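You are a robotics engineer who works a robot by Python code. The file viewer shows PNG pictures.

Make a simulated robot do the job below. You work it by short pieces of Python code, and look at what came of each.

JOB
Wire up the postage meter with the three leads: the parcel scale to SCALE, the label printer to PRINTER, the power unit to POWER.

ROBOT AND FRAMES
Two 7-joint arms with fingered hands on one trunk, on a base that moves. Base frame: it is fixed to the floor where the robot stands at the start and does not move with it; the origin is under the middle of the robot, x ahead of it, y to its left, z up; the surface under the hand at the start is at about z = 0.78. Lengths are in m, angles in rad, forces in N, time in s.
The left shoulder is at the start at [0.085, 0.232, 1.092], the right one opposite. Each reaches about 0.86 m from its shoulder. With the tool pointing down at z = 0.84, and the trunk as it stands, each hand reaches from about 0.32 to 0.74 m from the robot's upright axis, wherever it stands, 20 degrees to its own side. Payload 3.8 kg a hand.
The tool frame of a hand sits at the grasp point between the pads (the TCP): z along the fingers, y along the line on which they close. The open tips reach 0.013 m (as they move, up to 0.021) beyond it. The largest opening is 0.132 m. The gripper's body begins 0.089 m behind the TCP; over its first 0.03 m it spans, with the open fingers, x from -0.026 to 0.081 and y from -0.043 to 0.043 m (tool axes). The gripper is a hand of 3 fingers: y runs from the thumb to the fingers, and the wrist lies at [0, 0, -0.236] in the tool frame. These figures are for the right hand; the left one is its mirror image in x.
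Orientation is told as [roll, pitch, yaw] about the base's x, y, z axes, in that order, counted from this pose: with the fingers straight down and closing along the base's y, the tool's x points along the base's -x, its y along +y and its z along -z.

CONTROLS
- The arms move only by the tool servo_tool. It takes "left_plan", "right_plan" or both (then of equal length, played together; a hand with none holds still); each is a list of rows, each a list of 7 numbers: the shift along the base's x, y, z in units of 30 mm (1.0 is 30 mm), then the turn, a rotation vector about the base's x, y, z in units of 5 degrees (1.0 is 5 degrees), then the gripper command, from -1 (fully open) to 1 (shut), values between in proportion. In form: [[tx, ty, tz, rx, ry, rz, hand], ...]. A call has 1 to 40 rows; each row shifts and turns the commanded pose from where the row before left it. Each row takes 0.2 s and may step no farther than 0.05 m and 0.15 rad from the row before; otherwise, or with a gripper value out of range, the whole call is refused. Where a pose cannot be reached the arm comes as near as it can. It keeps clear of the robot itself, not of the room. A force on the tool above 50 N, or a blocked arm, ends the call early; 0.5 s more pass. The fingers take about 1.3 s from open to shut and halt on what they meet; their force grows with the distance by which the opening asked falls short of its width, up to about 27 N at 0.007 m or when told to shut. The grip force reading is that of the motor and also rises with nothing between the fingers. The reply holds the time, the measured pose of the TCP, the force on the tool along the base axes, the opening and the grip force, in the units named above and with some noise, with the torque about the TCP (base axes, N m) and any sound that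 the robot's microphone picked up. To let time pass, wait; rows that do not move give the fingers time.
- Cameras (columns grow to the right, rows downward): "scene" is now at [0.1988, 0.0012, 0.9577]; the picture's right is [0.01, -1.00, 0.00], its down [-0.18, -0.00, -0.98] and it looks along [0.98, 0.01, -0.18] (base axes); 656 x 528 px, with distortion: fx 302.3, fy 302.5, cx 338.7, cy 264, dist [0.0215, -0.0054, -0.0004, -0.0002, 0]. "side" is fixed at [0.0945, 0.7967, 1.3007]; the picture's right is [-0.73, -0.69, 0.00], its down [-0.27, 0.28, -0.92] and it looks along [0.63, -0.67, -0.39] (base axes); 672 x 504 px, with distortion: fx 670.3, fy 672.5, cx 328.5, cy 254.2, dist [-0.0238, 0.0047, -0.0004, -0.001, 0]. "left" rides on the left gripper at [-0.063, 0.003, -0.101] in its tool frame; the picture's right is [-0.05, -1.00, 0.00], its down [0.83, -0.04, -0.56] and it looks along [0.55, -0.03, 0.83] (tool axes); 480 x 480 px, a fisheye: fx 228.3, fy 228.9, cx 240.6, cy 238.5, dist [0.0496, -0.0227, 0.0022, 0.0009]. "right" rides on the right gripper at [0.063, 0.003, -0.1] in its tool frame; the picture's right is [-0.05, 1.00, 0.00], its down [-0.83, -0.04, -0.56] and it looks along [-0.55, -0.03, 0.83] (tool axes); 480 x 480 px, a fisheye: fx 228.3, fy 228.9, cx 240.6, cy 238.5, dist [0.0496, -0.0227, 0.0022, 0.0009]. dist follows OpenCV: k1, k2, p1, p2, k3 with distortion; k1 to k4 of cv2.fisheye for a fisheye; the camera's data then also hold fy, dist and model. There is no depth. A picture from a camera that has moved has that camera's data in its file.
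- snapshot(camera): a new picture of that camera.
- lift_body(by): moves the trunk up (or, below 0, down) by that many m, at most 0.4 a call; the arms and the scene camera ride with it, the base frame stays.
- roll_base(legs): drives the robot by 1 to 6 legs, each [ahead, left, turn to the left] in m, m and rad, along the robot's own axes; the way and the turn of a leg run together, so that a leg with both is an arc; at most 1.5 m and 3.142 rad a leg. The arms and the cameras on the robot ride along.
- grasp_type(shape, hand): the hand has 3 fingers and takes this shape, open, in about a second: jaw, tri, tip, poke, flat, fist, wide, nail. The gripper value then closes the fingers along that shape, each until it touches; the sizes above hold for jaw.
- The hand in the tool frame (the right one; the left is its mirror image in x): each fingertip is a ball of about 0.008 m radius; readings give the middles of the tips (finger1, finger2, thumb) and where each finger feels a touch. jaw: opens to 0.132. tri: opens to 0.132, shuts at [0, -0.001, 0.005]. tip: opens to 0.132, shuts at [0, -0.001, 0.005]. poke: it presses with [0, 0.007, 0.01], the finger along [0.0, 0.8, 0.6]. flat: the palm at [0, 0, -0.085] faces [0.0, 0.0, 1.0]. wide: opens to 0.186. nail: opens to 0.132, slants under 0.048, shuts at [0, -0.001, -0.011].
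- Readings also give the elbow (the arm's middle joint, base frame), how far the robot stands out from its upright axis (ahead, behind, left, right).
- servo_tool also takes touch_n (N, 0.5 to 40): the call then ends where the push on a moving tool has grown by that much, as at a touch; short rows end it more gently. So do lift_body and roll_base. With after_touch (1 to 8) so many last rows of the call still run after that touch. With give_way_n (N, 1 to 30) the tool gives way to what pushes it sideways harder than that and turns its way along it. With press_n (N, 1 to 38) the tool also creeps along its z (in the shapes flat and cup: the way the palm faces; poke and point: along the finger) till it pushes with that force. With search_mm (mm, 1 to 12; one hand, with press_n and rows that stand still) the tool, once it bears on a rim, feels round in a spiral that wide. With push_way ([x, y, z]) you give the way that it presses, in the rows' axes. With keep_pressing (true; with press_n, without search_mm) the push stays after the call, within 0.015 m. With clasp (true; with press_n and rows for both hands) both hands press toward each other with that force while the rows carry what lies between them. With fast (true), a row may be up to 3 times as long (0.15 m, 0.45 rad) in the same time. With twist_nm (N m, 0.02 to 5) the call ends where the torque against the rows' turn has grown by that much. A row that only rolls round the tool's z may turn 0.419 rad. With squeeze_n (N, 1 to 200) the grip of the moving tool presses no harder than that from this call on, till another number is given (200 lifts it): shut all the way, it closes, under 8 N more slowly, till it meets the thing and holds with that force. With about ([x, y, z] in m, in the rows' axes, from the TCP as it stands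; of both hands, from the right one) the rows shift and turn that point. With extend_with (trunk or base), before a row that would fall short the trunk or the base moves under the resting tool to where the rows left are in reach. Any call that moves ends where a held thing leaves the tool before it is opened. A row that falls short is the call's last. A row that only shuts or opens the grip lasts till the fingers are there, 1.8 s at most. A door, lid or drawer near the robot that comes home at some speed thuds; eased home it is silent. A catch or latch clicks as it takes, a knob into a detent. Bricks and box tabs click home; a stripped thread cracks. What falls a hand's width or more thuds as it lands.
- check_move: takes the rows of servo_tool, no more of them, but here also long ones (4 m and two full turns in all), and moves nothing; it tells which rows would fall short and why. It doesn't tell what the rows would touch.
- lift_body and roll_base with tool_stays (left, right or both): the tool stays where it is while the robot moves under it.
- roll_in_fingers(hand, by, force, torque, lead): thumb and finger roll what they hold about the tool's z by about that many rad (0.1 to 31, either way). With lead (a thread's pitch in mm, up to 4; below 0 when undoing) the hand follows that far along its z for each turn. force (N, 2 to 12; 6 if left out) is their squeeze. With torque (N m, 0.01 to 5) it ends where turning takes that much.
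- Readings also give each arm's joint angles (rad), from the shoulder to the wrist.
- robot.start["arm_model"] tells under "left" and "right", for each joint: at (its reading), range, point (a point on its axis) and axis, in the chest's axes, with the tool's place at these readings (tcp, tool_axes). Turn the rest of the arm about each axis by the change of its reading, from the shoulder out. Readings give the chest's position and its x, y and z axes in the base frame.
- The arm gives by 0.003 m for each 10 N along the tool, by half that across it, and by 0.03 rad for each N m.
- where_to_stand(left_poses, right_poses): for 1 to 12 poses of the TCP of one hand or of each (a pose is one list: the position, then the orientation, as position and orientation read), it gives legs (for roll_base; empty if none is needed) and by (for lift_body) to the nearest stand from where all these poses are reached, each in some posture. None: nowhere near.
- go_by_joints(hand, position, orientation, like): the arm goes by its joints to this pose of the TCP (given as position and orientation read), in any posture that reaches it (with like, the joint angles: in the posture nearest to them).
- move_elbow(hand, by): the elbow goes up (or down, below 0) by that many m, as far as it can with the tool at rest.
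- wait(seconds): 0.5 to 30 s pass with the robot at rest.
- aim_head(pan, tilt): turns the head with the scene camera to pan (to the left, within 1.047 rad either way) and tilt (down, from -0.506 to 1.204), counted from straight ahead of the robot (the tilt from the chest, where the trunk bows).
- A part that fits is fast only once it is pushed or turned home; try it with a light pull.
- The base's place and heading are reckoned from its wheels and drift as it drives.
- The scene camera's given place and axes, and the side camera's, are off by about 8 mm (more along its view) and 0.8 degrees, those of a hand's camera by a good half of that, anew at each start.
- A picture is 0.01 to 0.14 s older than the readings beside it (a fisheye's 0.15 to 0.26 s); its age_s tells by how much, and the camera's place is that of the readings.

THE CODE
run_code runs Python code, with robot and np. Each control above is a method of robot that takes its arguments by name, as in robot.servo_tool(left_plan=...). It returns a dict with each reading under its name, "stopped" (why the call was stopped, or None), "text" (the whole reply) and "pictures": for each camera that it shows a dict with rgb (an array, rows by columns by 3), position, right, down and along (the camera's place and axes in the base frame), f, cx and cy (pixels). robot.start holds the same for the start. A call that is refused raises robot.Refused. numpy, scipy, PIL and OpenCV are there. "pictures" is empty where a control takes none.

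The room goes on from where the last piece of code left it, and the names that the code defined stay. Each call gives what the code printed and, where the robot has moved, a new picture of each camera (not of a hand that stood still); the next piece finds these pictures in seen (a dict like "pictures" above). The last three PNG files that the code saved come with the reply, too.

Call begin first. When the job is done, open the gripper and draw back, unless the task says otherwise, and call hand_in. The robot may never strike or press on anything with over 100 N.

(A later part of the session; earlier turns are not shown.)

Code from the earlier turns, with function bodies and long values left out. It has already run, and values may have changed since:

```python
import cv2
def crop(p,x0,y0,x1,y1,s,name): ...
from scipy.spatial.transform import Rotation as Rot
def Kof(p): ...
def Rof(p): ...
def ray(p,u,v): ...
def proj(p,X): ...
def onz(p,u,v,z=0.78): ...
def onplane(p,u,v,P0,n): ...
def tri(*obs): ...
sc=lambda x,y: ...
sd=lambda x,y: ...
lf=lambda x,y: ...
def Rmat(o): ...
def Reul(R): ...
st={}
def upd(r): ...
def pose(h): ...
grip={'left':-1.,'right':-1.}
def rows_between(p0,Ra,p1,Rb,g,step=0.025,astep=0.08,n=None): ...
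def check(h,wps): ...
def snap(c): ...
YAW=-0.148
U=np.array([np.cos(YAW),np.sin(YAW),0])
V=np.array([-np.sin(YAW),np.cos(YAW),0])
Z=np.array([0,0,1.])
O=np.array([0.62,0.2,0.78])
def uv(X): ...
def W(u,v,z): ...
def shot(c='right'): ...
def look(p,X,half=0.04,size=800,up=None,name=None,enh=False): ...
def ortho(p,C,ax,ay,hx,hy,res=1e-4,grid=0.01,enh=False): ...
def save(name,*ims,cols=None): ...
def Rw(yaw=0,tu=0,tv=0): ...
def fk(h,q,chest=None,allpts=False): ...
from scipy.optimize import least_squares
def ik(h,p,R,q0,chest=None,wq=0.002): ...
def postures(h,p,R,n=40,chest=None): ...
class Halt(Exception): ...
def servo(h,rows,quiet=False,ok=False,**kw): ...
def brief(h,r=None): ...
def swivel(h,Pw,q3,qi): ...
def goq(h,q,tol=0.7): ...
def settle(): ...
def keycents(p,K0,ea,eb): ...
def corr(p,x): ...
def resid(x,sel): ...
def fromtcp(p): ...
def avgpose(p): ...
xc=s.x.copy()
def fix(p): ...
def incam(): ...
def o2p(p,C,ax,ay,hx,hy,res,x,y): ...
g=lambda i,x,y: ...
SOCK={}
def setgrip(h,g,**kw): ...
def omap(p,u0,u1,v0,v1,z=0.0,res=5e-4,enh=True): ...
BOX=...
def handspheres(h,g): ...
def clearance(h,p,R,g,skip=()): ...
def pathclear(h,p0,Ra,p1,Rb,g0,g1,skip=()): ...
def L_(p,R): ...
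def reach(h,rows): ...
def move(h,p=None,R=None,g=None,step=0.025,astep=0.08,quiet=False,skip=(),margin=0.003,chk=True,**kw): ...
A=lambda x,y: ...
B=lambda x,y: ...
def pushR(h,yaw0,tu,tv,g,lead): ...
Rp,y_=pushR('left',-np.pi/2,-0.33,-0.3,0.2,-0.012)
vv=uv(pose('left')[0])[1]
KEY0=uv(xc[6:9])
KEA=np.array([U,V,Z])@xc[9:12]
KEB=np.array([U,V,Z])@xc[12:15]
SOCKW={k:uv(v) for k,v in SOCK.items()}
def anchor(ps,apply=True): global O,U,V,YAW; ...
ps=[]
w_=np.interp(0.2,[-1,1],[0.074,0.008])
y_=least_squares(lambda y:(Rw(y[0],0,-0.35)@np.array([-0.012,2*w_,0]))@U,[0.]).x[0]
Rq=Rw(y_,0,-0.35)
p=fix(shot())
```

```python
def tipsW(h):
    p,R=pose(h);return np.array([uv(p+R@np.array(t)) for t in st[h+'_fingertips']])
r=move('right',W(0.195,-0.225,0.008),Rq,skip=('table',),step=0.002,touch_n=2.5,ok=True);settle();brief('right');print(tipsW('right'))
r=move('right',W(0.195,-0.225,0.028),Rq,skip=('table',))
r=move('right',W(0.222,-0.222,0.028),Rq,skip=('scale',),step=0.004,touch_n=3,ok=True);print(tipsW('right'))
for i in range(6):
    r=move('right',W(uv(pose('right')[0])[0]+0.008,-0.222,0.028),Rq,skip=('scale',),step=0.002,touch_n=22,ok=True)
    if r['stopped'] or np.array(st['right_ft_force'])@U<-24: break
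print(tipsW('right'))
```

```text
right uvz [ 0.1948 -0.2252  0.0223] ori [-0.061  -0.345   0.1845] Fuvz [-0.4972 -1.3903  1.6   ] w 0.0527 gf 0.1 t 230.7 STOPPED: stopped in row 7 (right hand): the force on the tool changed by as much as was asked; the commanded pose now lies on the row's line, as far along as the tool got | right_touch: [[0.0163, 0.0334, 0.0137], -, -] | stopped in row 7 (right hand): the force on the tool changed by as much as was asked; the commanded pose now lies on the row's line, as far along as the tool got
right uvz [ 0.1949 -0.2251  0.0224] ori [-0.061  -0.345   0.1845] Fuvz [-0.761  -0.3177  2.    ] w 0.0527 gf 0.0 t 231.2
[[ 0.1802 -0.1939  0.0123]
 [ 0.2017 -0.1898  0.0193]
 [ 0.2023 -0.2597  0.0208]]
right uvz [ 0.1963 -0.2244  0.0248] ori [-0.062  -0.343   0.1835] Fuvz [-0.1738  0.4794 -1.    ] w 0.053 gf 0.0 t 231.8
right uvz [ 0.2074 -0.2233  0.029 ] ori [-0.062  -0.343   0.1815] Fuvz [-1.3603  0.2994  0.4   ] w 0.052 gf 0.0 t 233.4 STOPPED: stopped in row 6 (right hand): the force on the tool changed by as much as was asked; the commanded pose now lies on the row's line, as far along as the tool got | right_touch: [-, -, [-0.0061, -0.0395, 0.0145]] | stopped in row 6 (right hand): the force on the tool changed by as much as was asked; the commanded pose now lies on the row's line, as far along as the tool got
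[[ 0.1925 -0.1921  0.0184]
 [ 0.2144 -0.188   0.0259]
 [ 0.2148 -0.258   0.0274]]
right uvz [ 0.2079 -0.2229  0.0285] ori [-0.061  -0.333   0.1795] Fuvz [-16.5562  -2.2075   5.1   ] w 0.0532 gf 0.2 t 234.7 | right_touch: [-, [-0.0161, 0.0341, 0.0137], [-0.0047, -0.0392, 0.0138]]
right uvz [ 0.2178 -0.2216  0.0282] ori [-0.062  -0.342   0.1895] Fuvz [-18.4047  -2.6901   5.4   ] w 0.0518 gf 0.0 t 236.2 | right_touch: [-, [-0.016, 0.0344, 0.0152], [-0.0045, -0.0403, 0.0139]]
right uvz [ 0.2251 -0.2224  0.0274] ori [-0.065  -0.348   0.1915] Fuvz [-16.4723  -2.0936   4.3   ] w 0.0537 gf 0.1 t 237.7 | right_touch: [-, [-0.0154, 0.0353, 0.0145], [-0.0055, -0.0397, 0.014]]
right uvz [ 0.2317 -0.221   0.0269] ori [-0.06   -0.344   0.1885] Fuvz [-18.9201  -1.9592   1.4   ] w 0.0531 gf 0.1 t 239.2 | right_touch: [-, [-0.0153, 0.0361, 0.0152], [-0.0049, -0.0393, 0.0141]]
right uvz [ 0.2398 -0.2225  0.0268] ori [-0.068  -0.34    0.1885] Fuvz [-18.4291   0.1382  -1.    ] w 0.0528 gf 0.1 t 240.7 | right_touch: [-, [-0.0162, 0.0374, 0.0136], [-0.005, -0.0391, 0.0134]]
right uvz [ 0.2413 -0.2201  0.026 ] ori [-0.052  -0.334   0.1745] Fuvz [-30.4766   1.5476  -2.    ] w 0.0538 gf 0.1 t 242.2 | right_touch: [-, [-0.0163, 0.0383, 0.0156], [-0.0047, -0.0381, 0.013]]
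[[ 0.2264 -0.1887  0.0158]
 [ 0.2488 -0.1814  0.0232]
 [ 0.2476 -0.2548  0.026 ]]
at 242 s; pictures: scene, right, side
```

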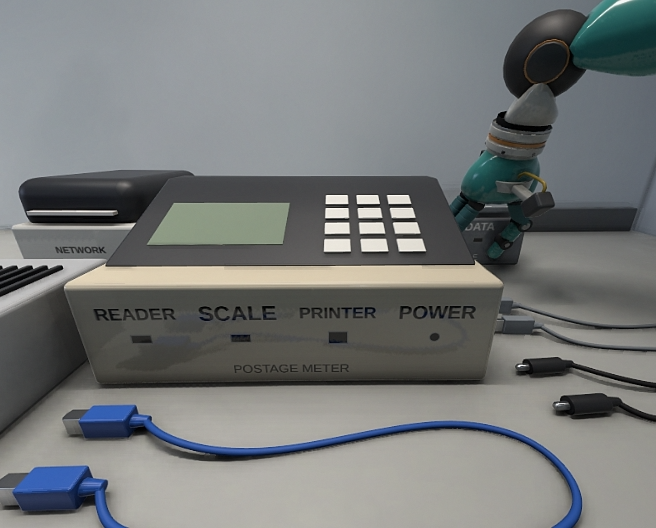

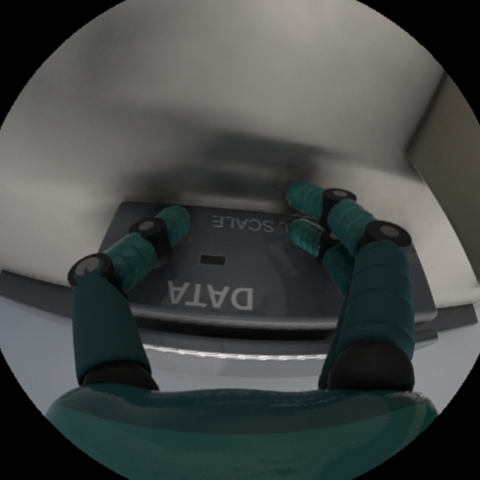

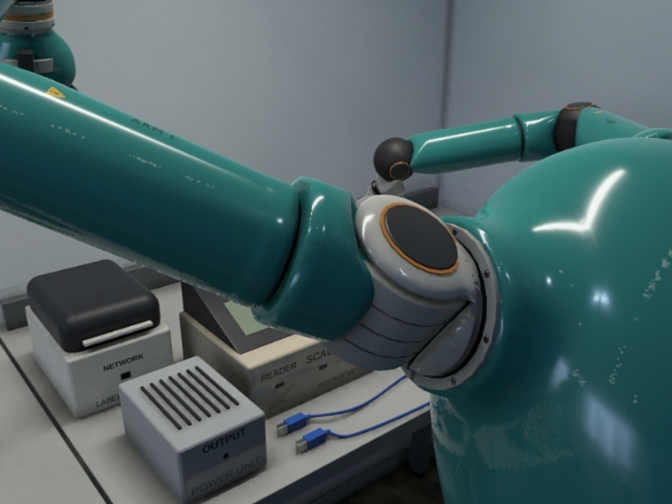

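```python
def rel(h,du=0,dv=0,dz=0,rot=(0,0,0),g=None,step=0.004,n=None,hold=0,**kw):
    """step from the commanded pose, along the bench axes; rot is about U,V,Z"""
    d=du*U+dv*V+dz*Z;rv=rot[0]*U+rot[1]*V+rot[2]*Z
    if g is None:g=grip[h]
    if n is None:n=int(max(1,np.ceil(np.linalg.norm(d)/step),np.ceil(np.linalg.norm(rv)/0.06)))
    rows=[list(d/n/0.03)+list(np.degrees(rv)/n/5)+[g] for i in range(n)]+[[0,0,0,0,0,0,g]]*hold
    return servo(h,rows,**kw)
r=rel('right',du=-0.035,dz=0.005,step=0.007)
BOX['scale']=[0.258,0.46,-0.31,-0.08,0.092];BOX['table'][4]=0.003
ZT=0.003
ds=[]
for pos,R in [(W(0.21,-0.225,0.04),Rw(0,0,-0.3)),(W(0.22,-0.225,0.10),Rw(0,0,-0.05)),(W(0.2,-0.28,0.05),Rw(0.5,0,-0.2))]:
    r=move('right',pos,R);settle();ds.append(fix(shot()))
C_=W(0.262,-0.225,0.04)
save('a.png',*[ortho(p,C_,-V,Z,0.08,0.04,res=2e-4,enh=True) for p in ds],cols=1)
save('b.png',omap(ds[1],0.2,0.32,-0.33,-0.08,z=ZT,res=2e-4))
```

```text
right uvz [ 0.222  -0.2217  0.0331] ori [-0.058  -0.36    0.1615] Fuvz [-0.03    0.1977 -0.3   ] w 0.0524 gf 0.1 t 244.0
right uvz [ 0.2105 -0.2241  0.0404] ori [-0.003  -0.302   0.0075] Fuvz [ 0.8809 -0.4733 -0.5   ] w 0.0521 gf 0.1 t 245.1
right uvz [ 0.2207 -0.2247  0.1016] ori [ 0.001  -0.051   0.0005] Fuvz [-0.797   0.5871 -0.4   ] w 0.0521 gf 0.1 t 246.8
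right uvz [ 0.1995 -0.2817  0.0492] ori [-0.095  -0.169   0.5045] Fuvz [ 1.2164 -0.0178  0.    ] w 0.0521 gf 0.1 t 249.0
at 250 s; pictures: scene, right, side, a.png, b.png
```

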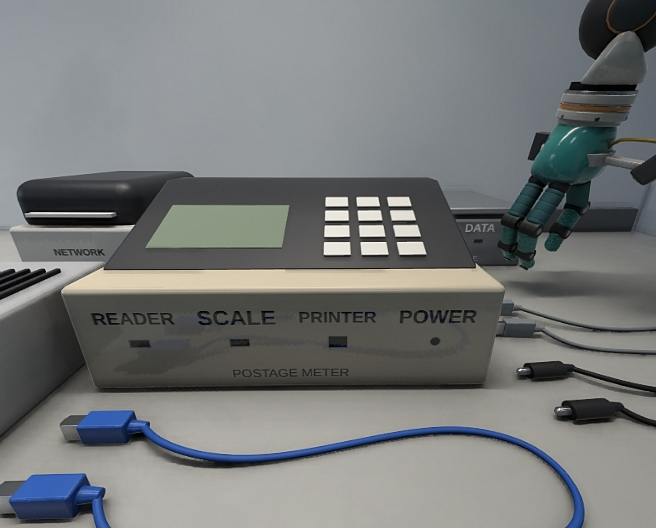

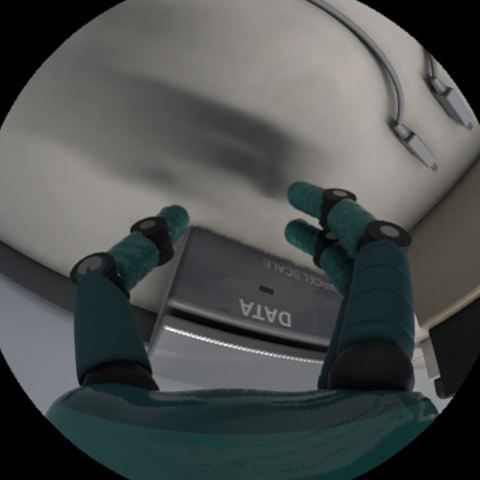

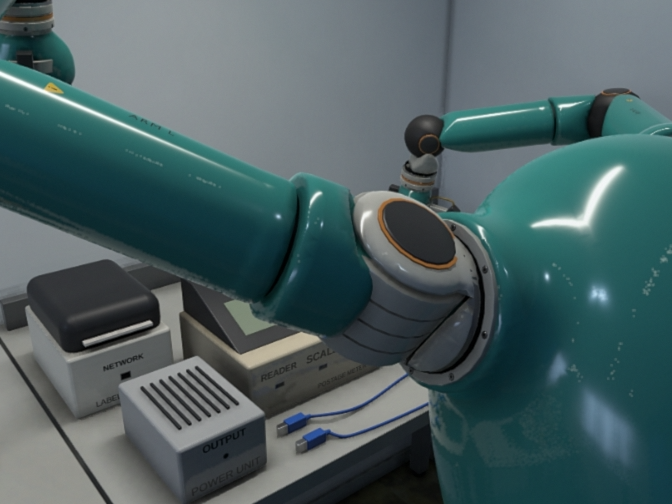

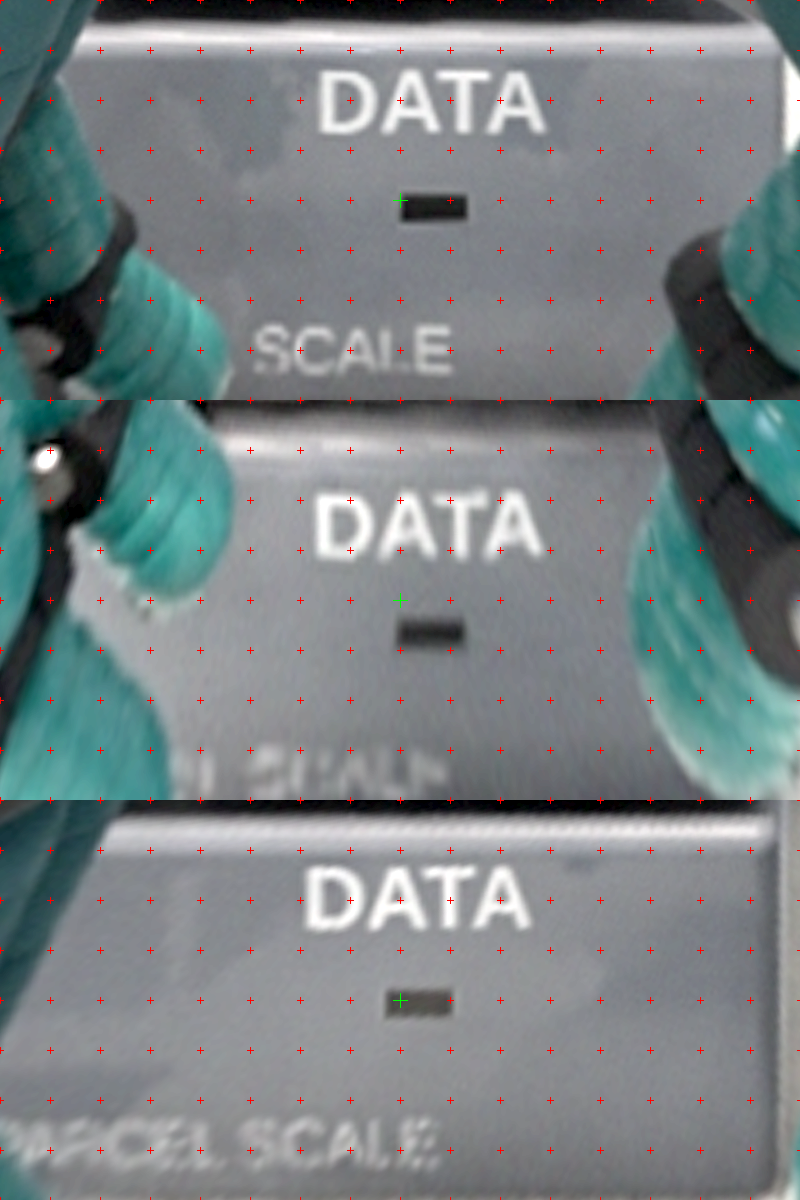

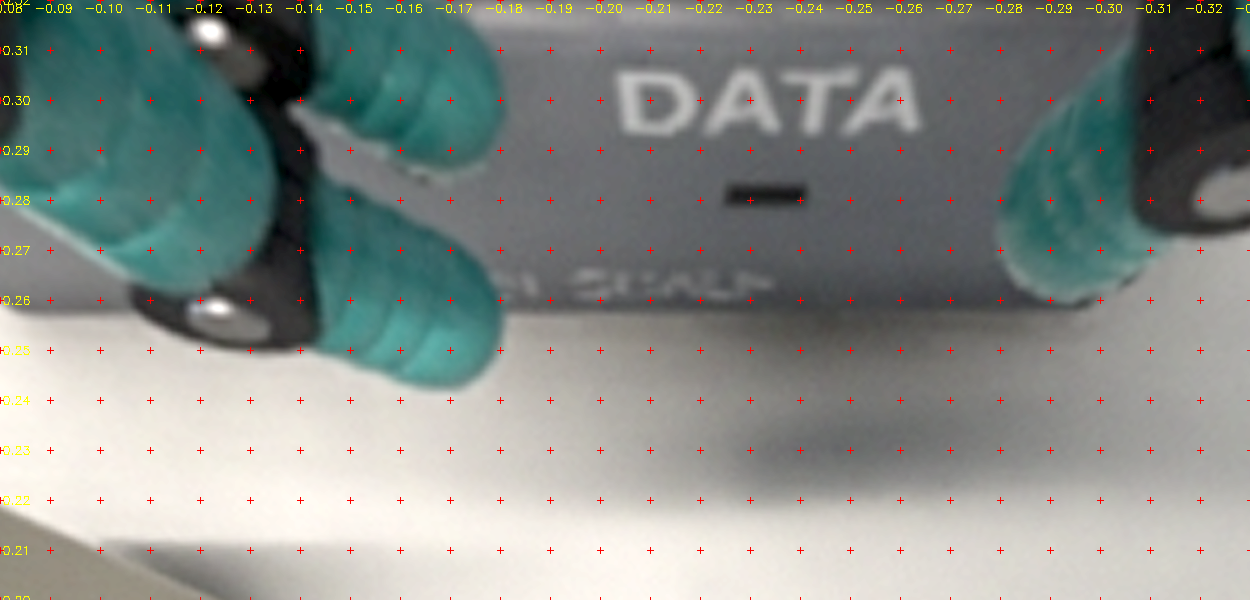

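```python
g=lambda i,x,y:o2p(ds[i],C_,-V,Z,0.08,0.04,2e-4,x,y-400*i)
X,e=tri(g(0,434,208),g(1,431,634),g(2,419,1004));print(uv(X),e);SOCKW['data']=uv(X)
r=move('right',W(0.12,-0.24,0.07),Rw(np.pi/2),g=-1)
r=move('right',W(0.097,-0.20,0.045),Rw(np.pi/2));settle();p1=fix(shot())
save('a.png',omap(p1,0.0,0.15,-0.25,-0.13,z=ZT+0.016,res=1.5e-4))
```

```text
[ 0.257  -0.2311  0.0419] [0.0005 0.0006 0.0009]
right uvz [ 0.1197 -0.2381  0.07  ] ori [ 0.003  -0.005   1.5785] Fuvz [ 0.2038 -0.6771  0.1   ] w 0.132 gf 0.0 t 252.7
right uvz [ 0.0979 -0.2     0.046 ] ori [0.     0.003  1.5665] Fuvz [-0.3205 -0.5543  0.4   ] w 0.132 gf 0.0 t 253.8
at 254 s; pictures: scene, right, side, a.png
```

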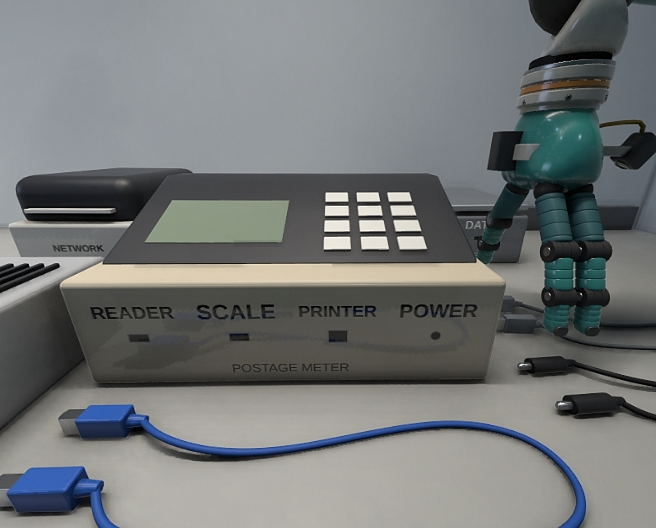

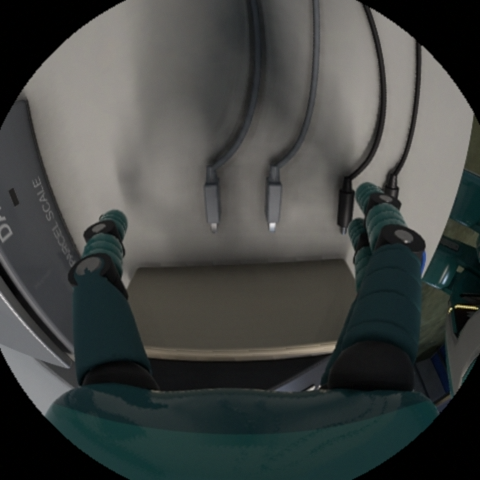

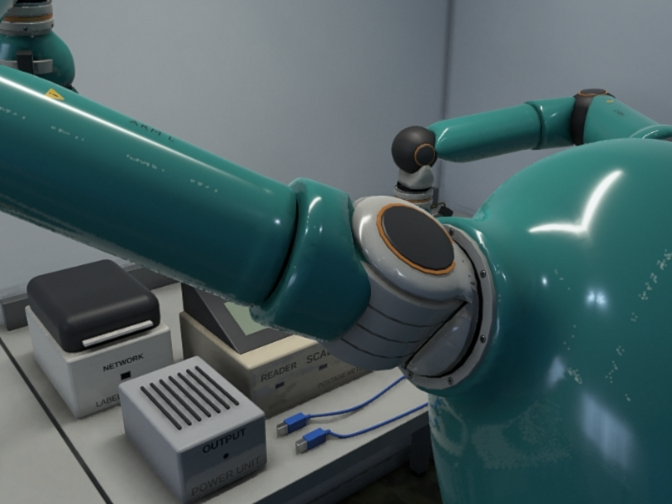

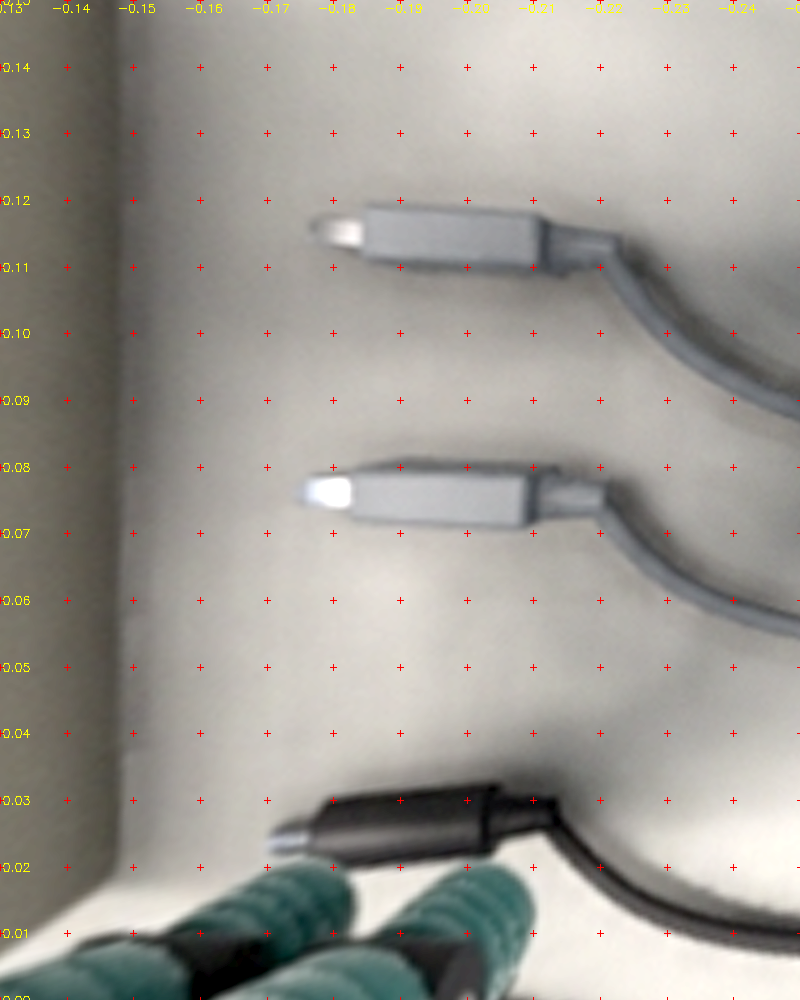

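```python
def at_tip(h,i,target,R):
    return target-R@np.array(st[h+'_fingertips'][i])
Rn=Rw(np.pi/2,0,0.14)
r=move('right',at_tip('right',2,W(0.095,-0.197,0.05),Rn),Rn)
r=move('right',at_tip('right',2,W(0.095,-0.197,ZT+0.018),Rn),Rn,step=0.008);print(tipsW('right'))
r=rel('right',du=0.019,step=0.002);print(tipsW('right'))
pa=fix(shot())
r=rel('right',du=-0.005,dz=0.025,step=0.008)
r=move('right',W(0.10,-0.20,0.05),Rw(np.pi/2));settle();p1=fix(shot())
save('a.png',omap(pa,0.05,0.17,-0.26,-0.14,z=ZT+0.008,res=1.5e-4),omap(p1,0.05,0.17,-0.26,-0.14,z=ZT+0.008,res=1.5e-4))
```

```text
right uvz [ 0.0196 -0.1973  0.0636] ori [0.136  0.006  1.5665] Fuvz [-0.4105  0.0389  0.    ] w 0.132 gf 0.1 t 255.4
right uvz [ 0.0198 -0.1976  0.0337] ori [ 0.137  -0.003   1.5745] Fuvz [ 1.4591 -0.2844 -0.1   ] w 0.132 gf 0.0 t 256.6
[[-0.0543 -0.2101  0.0386]
 [-0.0534 -0.186   0.0391]
 [ 0.0945 -0.1971  0.02  ]]
right uvz [ 0.0406 -0.1988  0.0339] ori [ 0.137  -0.003   1.5745] Fuvz [-0.5032 -0.6832 -0.3   ] w 0.132 gf 0.2 t 259.0
[[-0.0336 -0.2113  0.0388]
 [-0.0327 -0.1872  0.0393]
 [ 0.1152 -0.1983  0.0202]]
right uvz [ 0.0355 -0.198   0.0601] ori [ 0.135  -0.003   1.5745] Fuvz [ 0.1588 -0.3805 -0.2   ] w 0.132 gf 0.1 t 260.3
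right uvz [ 0.1014 -0.2007  0.0492] ori [ 0.005  -0.003   1.5745] Fuvz [-0.2216 -0.5393  0.    ] w 0.132 gf 0.2 t 261.4
at 262 s; pictures: scene, right, side, a.png
```

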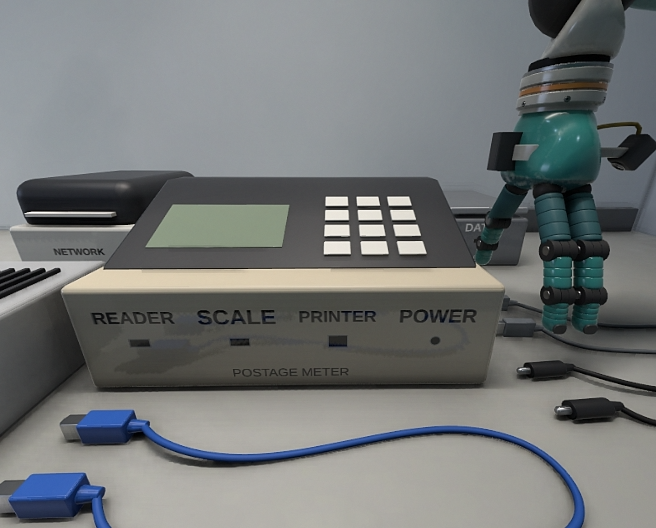

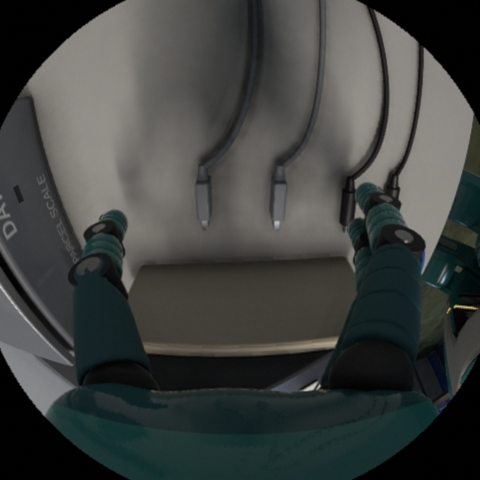

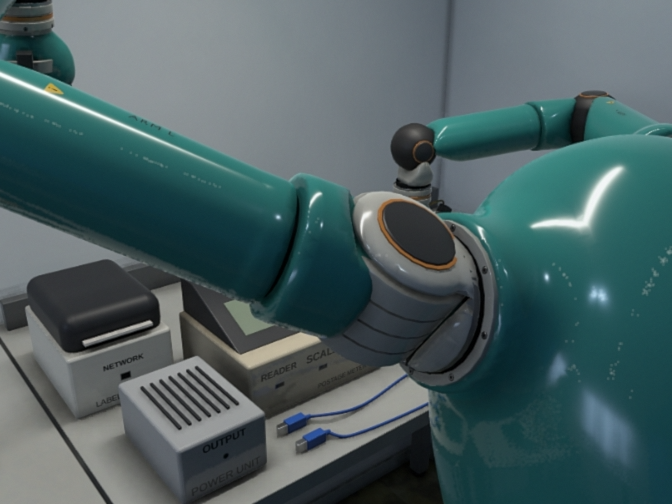

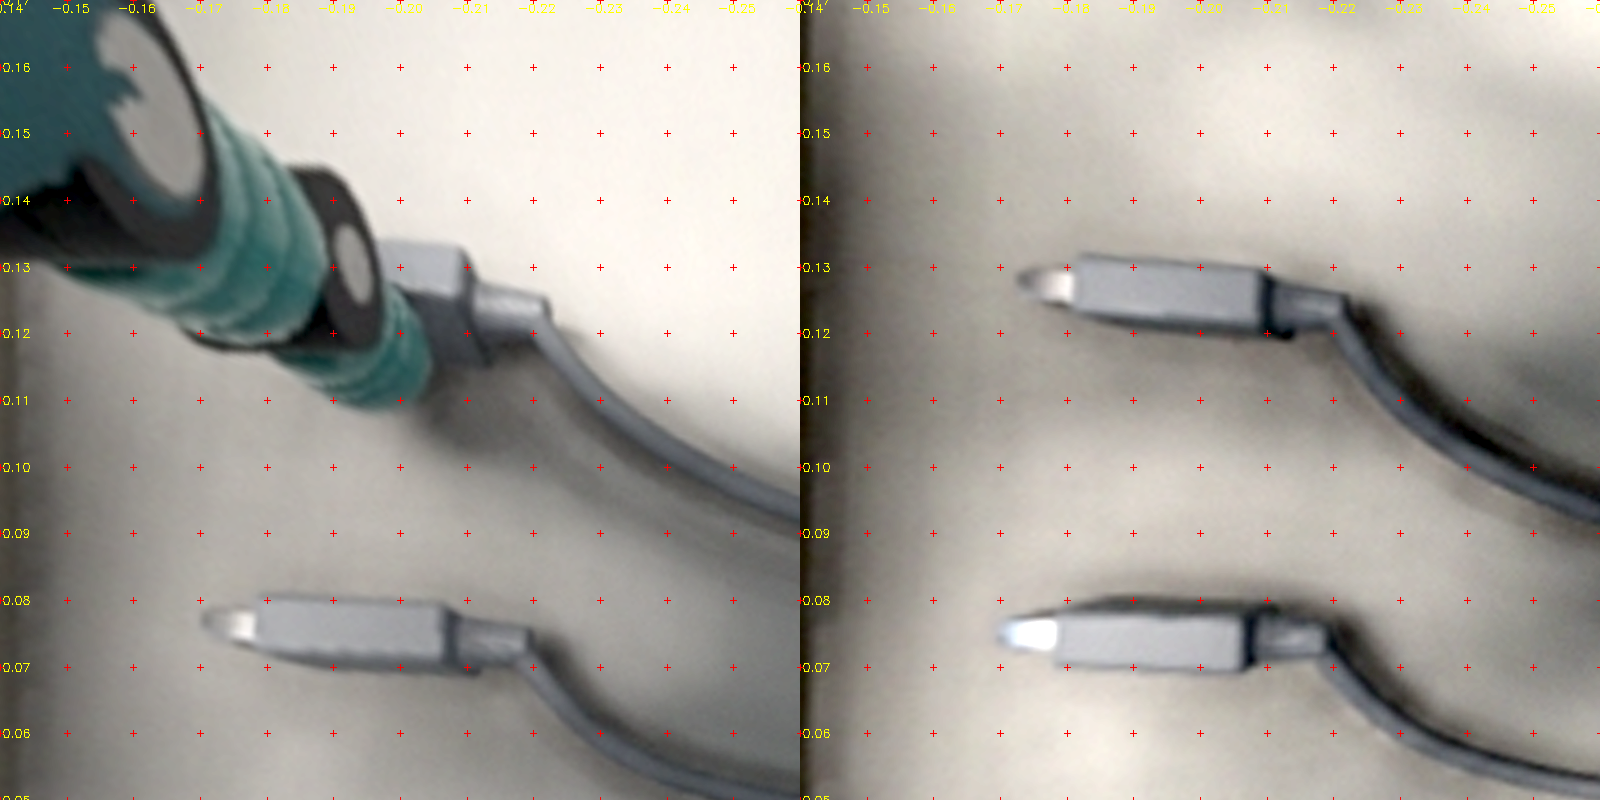

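```python
Rn=Rw(np.pi/2,0,0.14)
r=move('right',at_tip('right',2,W(0.1205,-0.198,0.04),Rn),Rn)
r=rel('right',dz=-0.018,step=0.001,touch_n=1.5,ok=True);settle();print(tipsW('right'),st['right_ft_force'])
pa=fix(shot());ps=fix if False else None
s_=snap('scene')
save('a.png',omap(pa,0.07,0.17,-0.26,-0.14,z=ZT+0.008,res=1.5e-4),cv2.resize(s_['rgb'][240:360,470:620],None,fx=5,fy=5,interpolation=cv2.INTER_CUBIC))
```

```text
right uvz [ 0.0446 -0.1966  0.0546] ori [ 0.133  -0.002   1.5675] Fuvz [-0.0361  0.9048  0.4   ] w 0.132 gf 0.1 t 262.8
right uvz [ 0.0443 -0.1972  0.0395] ori [ 0.132  -0.003   1.5675] Fuvz [-0.3266  0.1528  0.5   ] w 0.132 gf 0.1 t 266.7 STOPPED: stopped in row 17 (right hand): the force on the tool changed by as much as was asked; the commanded pose now lies on the row's line, as far along as the tool got | right_touch: [-, -, [0.0004, -0.0799, 0.0115]] | stopped in row 17 (right hand): the force on the tool changed by as much as was asked; the commanded pose now lies on the row's line, as far along as the tool got
[[-0.0299 -0.2089  0.0442]
 [-0.0288 -0.1849  0.0446]
 [ 0.1183 -0.1976  0.0261]] [1.1, -0.2, 0.7]
at 267 s; pictures: scene, right, side, a.png
```

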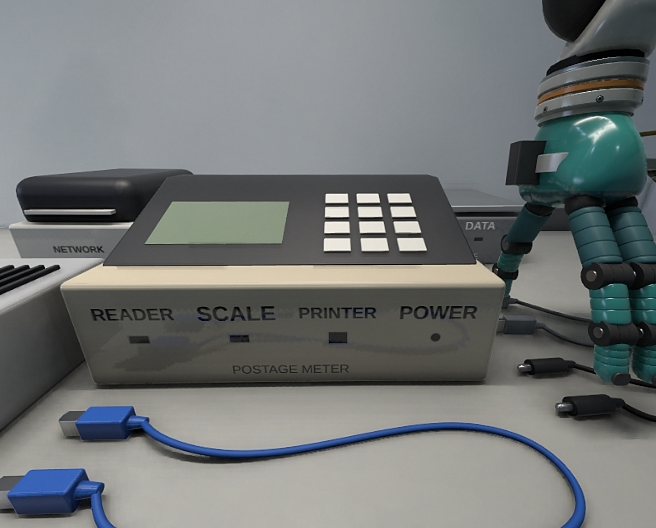

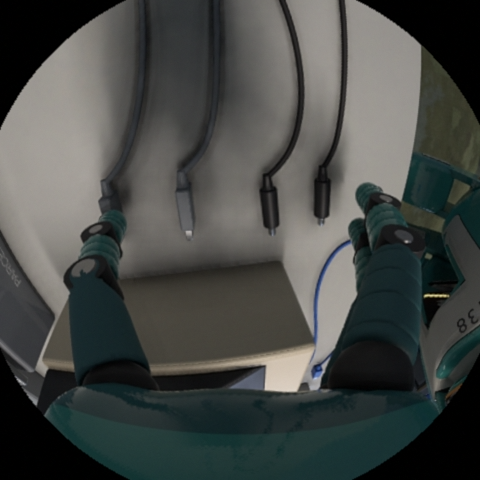

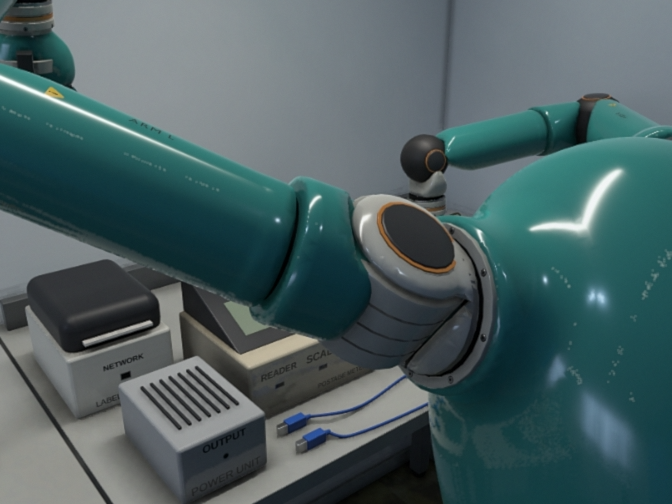

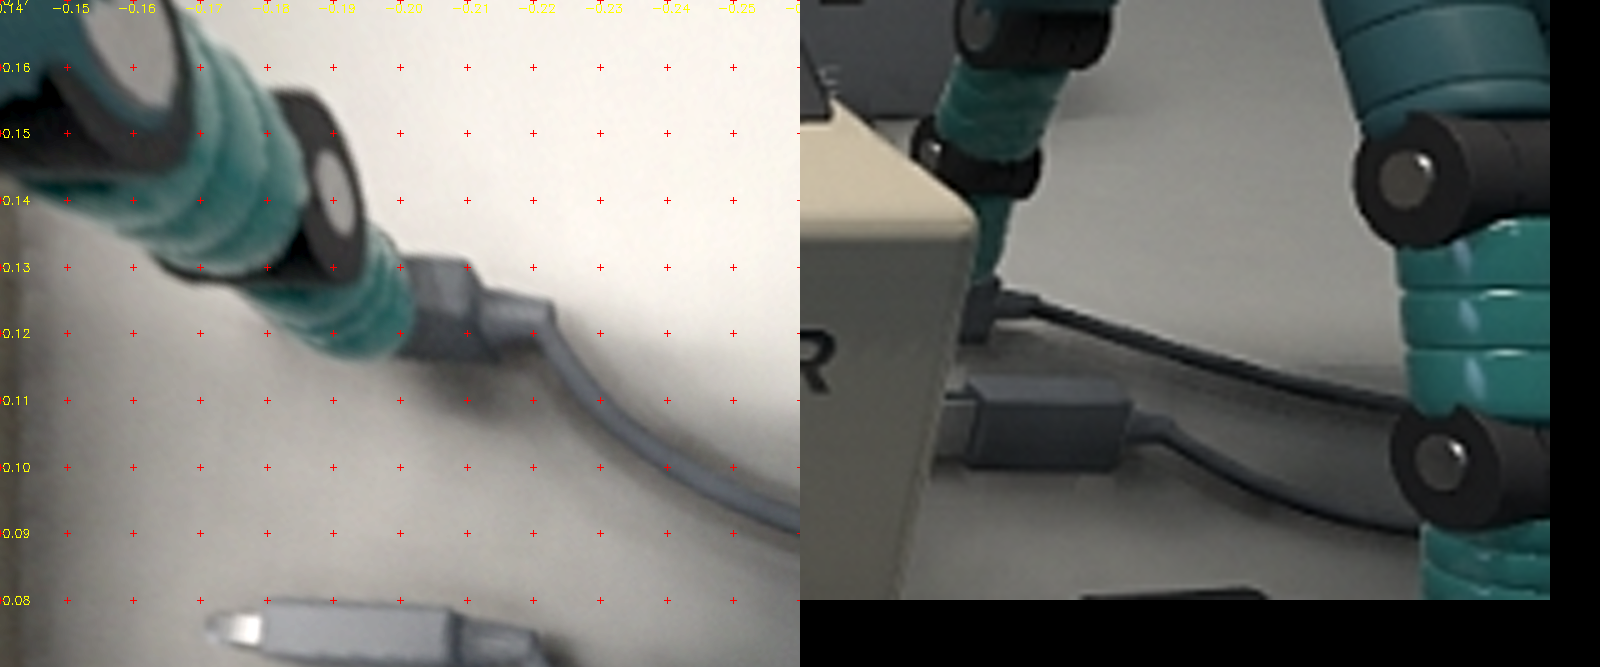

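```python
def arc(h,phi0,phi1,rad,dirv,n=4,press=0.0):
    ph=np.radians(np.linspace(phi0,phi1,n+1));rows=[]
    for a,b in zip(ph[:-1],ph[1:]):
        d=dirv*rad*(np.sin(b)-np.sin(a))+Z*(rad*(np.cos(b)-np.cos(a))-press/n)
        rows.append(list(d/0.03)+[0,0,0,grip[h]])
    return servo(h,rows)
ims=[]
for a,b,pr in((-26.6,0,0.001),(0,25,0.0),(25,50,0)):
    r=arc('right',a,b,0.0179,U,5,pr);print(tipsW('right')[2])
    pa=fix(shot());s_=snap('scene')
    ims.append((omap(pa,0.07,0.17,-0.26,-0.17,z=ZT+0.008,res=2e-4),cv2.resize(s_['rgb'][240:360,470:582],None,fx=4,fy=4,interpolation=cv2.INTER_CUBIC)))
save('a.png',*[i[0] for i in ims],*[i[1] for i in ims],cols=3)
```

```text
right uvz [ 0.0519 -0.1968  0.0404] ori [ 0.135  -0.003   1.5645] Fuvz [ 0.4194  0.5693 -0.5   ] w 0.1305 gf 0.0 t 268.5
[ 0.1262 -0.1978  0.0271]
right uvz [ 0.0589 -0.1961  0.0391] ori [ 0.131  -0.004   1.5635] Fuvz [-0.4733 -0.8809  1.9   ] w 0.1315 gf 0.0 t 269.8 | right_touch: [-, -, [-0.0003, -0.0742, 0.0103]]
[ 0.1332 -0.1972  0.0261]
right uvz [ 0.0695 -0.1986  0.0358] ori [ 0.118  -0.003   1.5635] Fuvz [0.8748 0.2338 5.7   ] w 0.1322 gf 0.1 t 271.2 | right_touch: [-, -, [-0.0004, -0.0731, 0.0082]]
[ 0.1455 -0.1987  0.0236]
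at 272 s; pictures: scene, right, side, a.png
```

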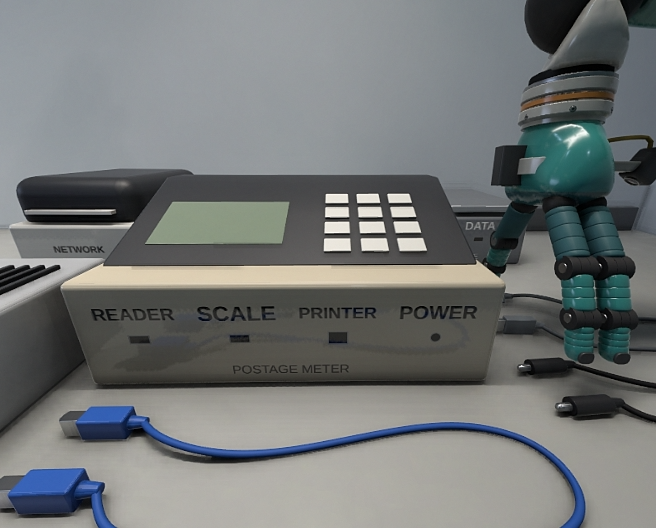

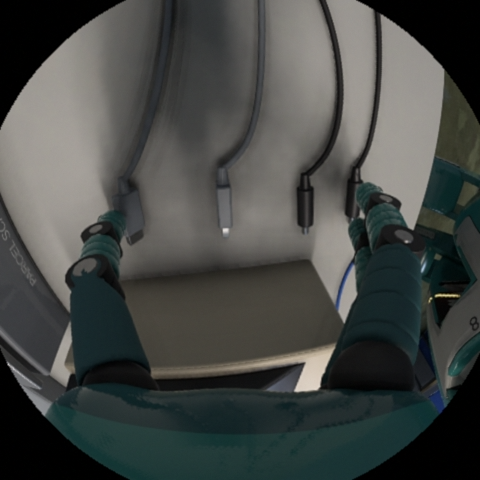

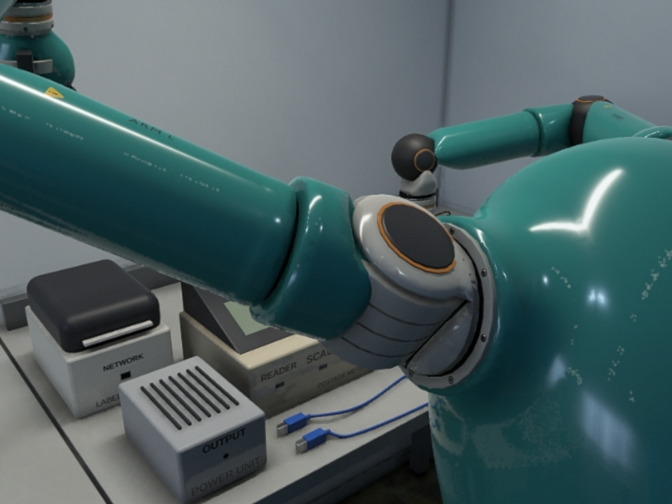

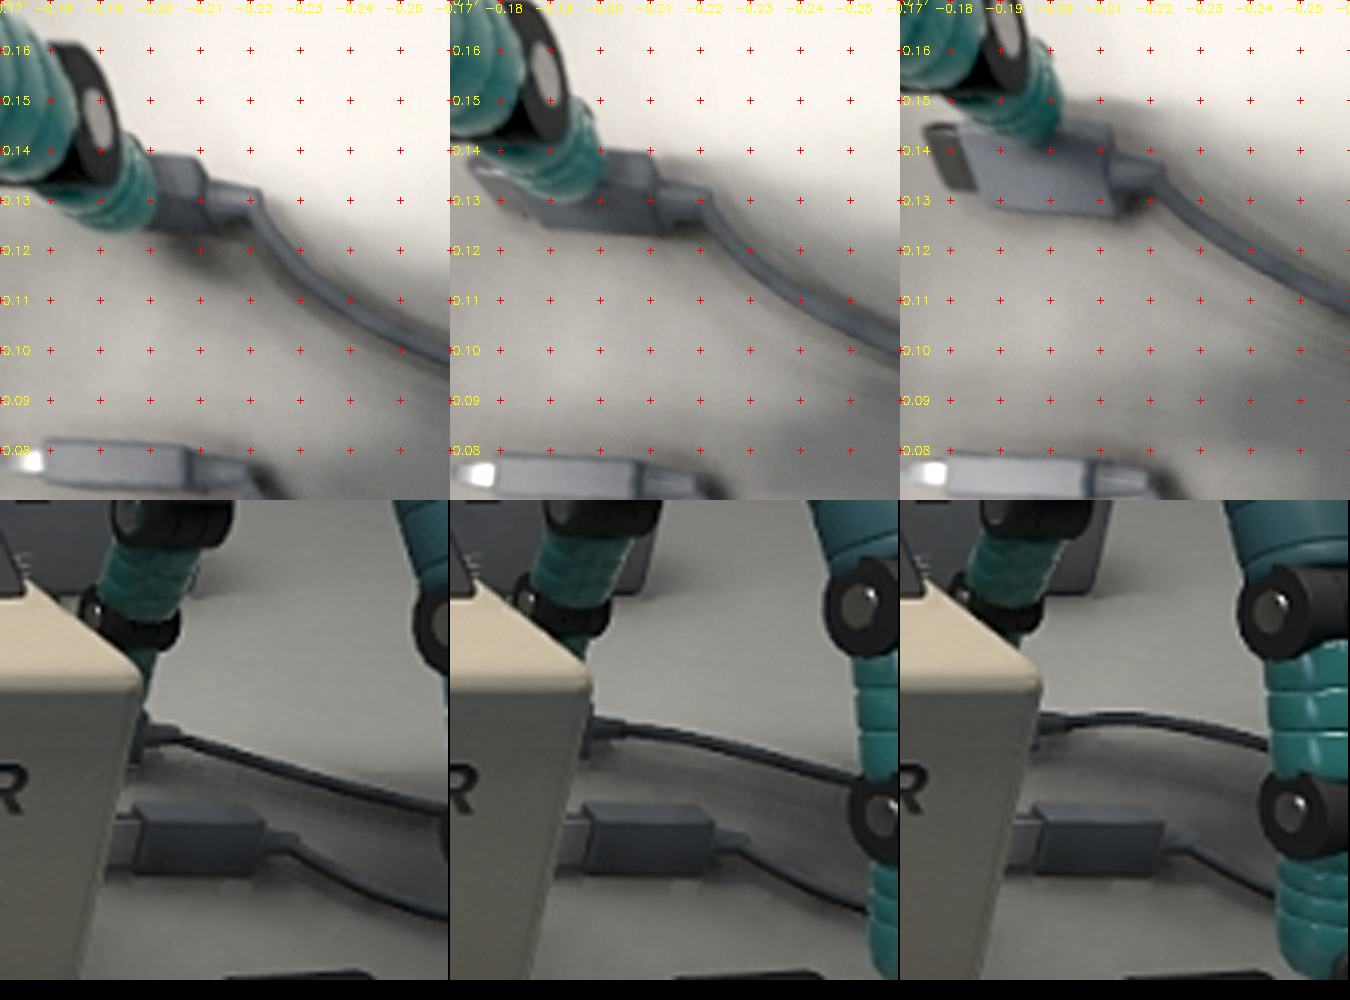

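```python
r=rel('right',du=0.001,dz=-0.002,step=0.001,hold=1);print(tipsW('right')[2])
ims=[]
def pair():
    pa=fix(shot());s_=snap('scene')
    ims.append((omap(pa,0.07,0.17,-0.26,-0.17,z=ZT+0.008,res=2e-4),cv2.resize(s_['rgb'][240:360,470:582],None,fx=4,fy=4,interpolation=cv2.INTER_CUBIC)))
pair()
r=rel('right',dz=0.006,step=0.001,hold=1);print(tipsW('right')[2]);pair()
r=rel('right',dz=0.02,step=0.004,hold=1);pair()
save('a.png',*[i[0] for i in ims],*[i[1] for i in ims],cols=3)
```

```text
right uvz [ 0.0698 -0.1969  0.035 ] ori [ 0.114  -0.002   1.5625] Fuvz [ 3.847  -0.0234  7.7   ] w 0.1322 gf 0.1 t 272.5 | right_touch: [-, -, [-0.0006, -0.0727, 0.0087]]
[ 0.1456 -0.1969  0.0224]
right uvz [ 0.0668 -0.1969  0.0379] ori [ 0.125  -0.005   1.5655] Fuvz [-0.1139  0.0839  3.    ] w 0.1321 gf 0.0 t 274.3 | right_touch: [-, -, [-0.0002, -0.0726, 0.0122]]
[ 0.1381 -0.1961  0.024 ]
right uvz [ 0.0671 -0.1969  0.0567] ori [ 0.138  -0.002   1.5665] Fuvz [-0.6532  0.3055  0.    ] w 0.1312 gf 0.0 t 276.3
at 276 s; pictures: scene, right, side, a.png
```

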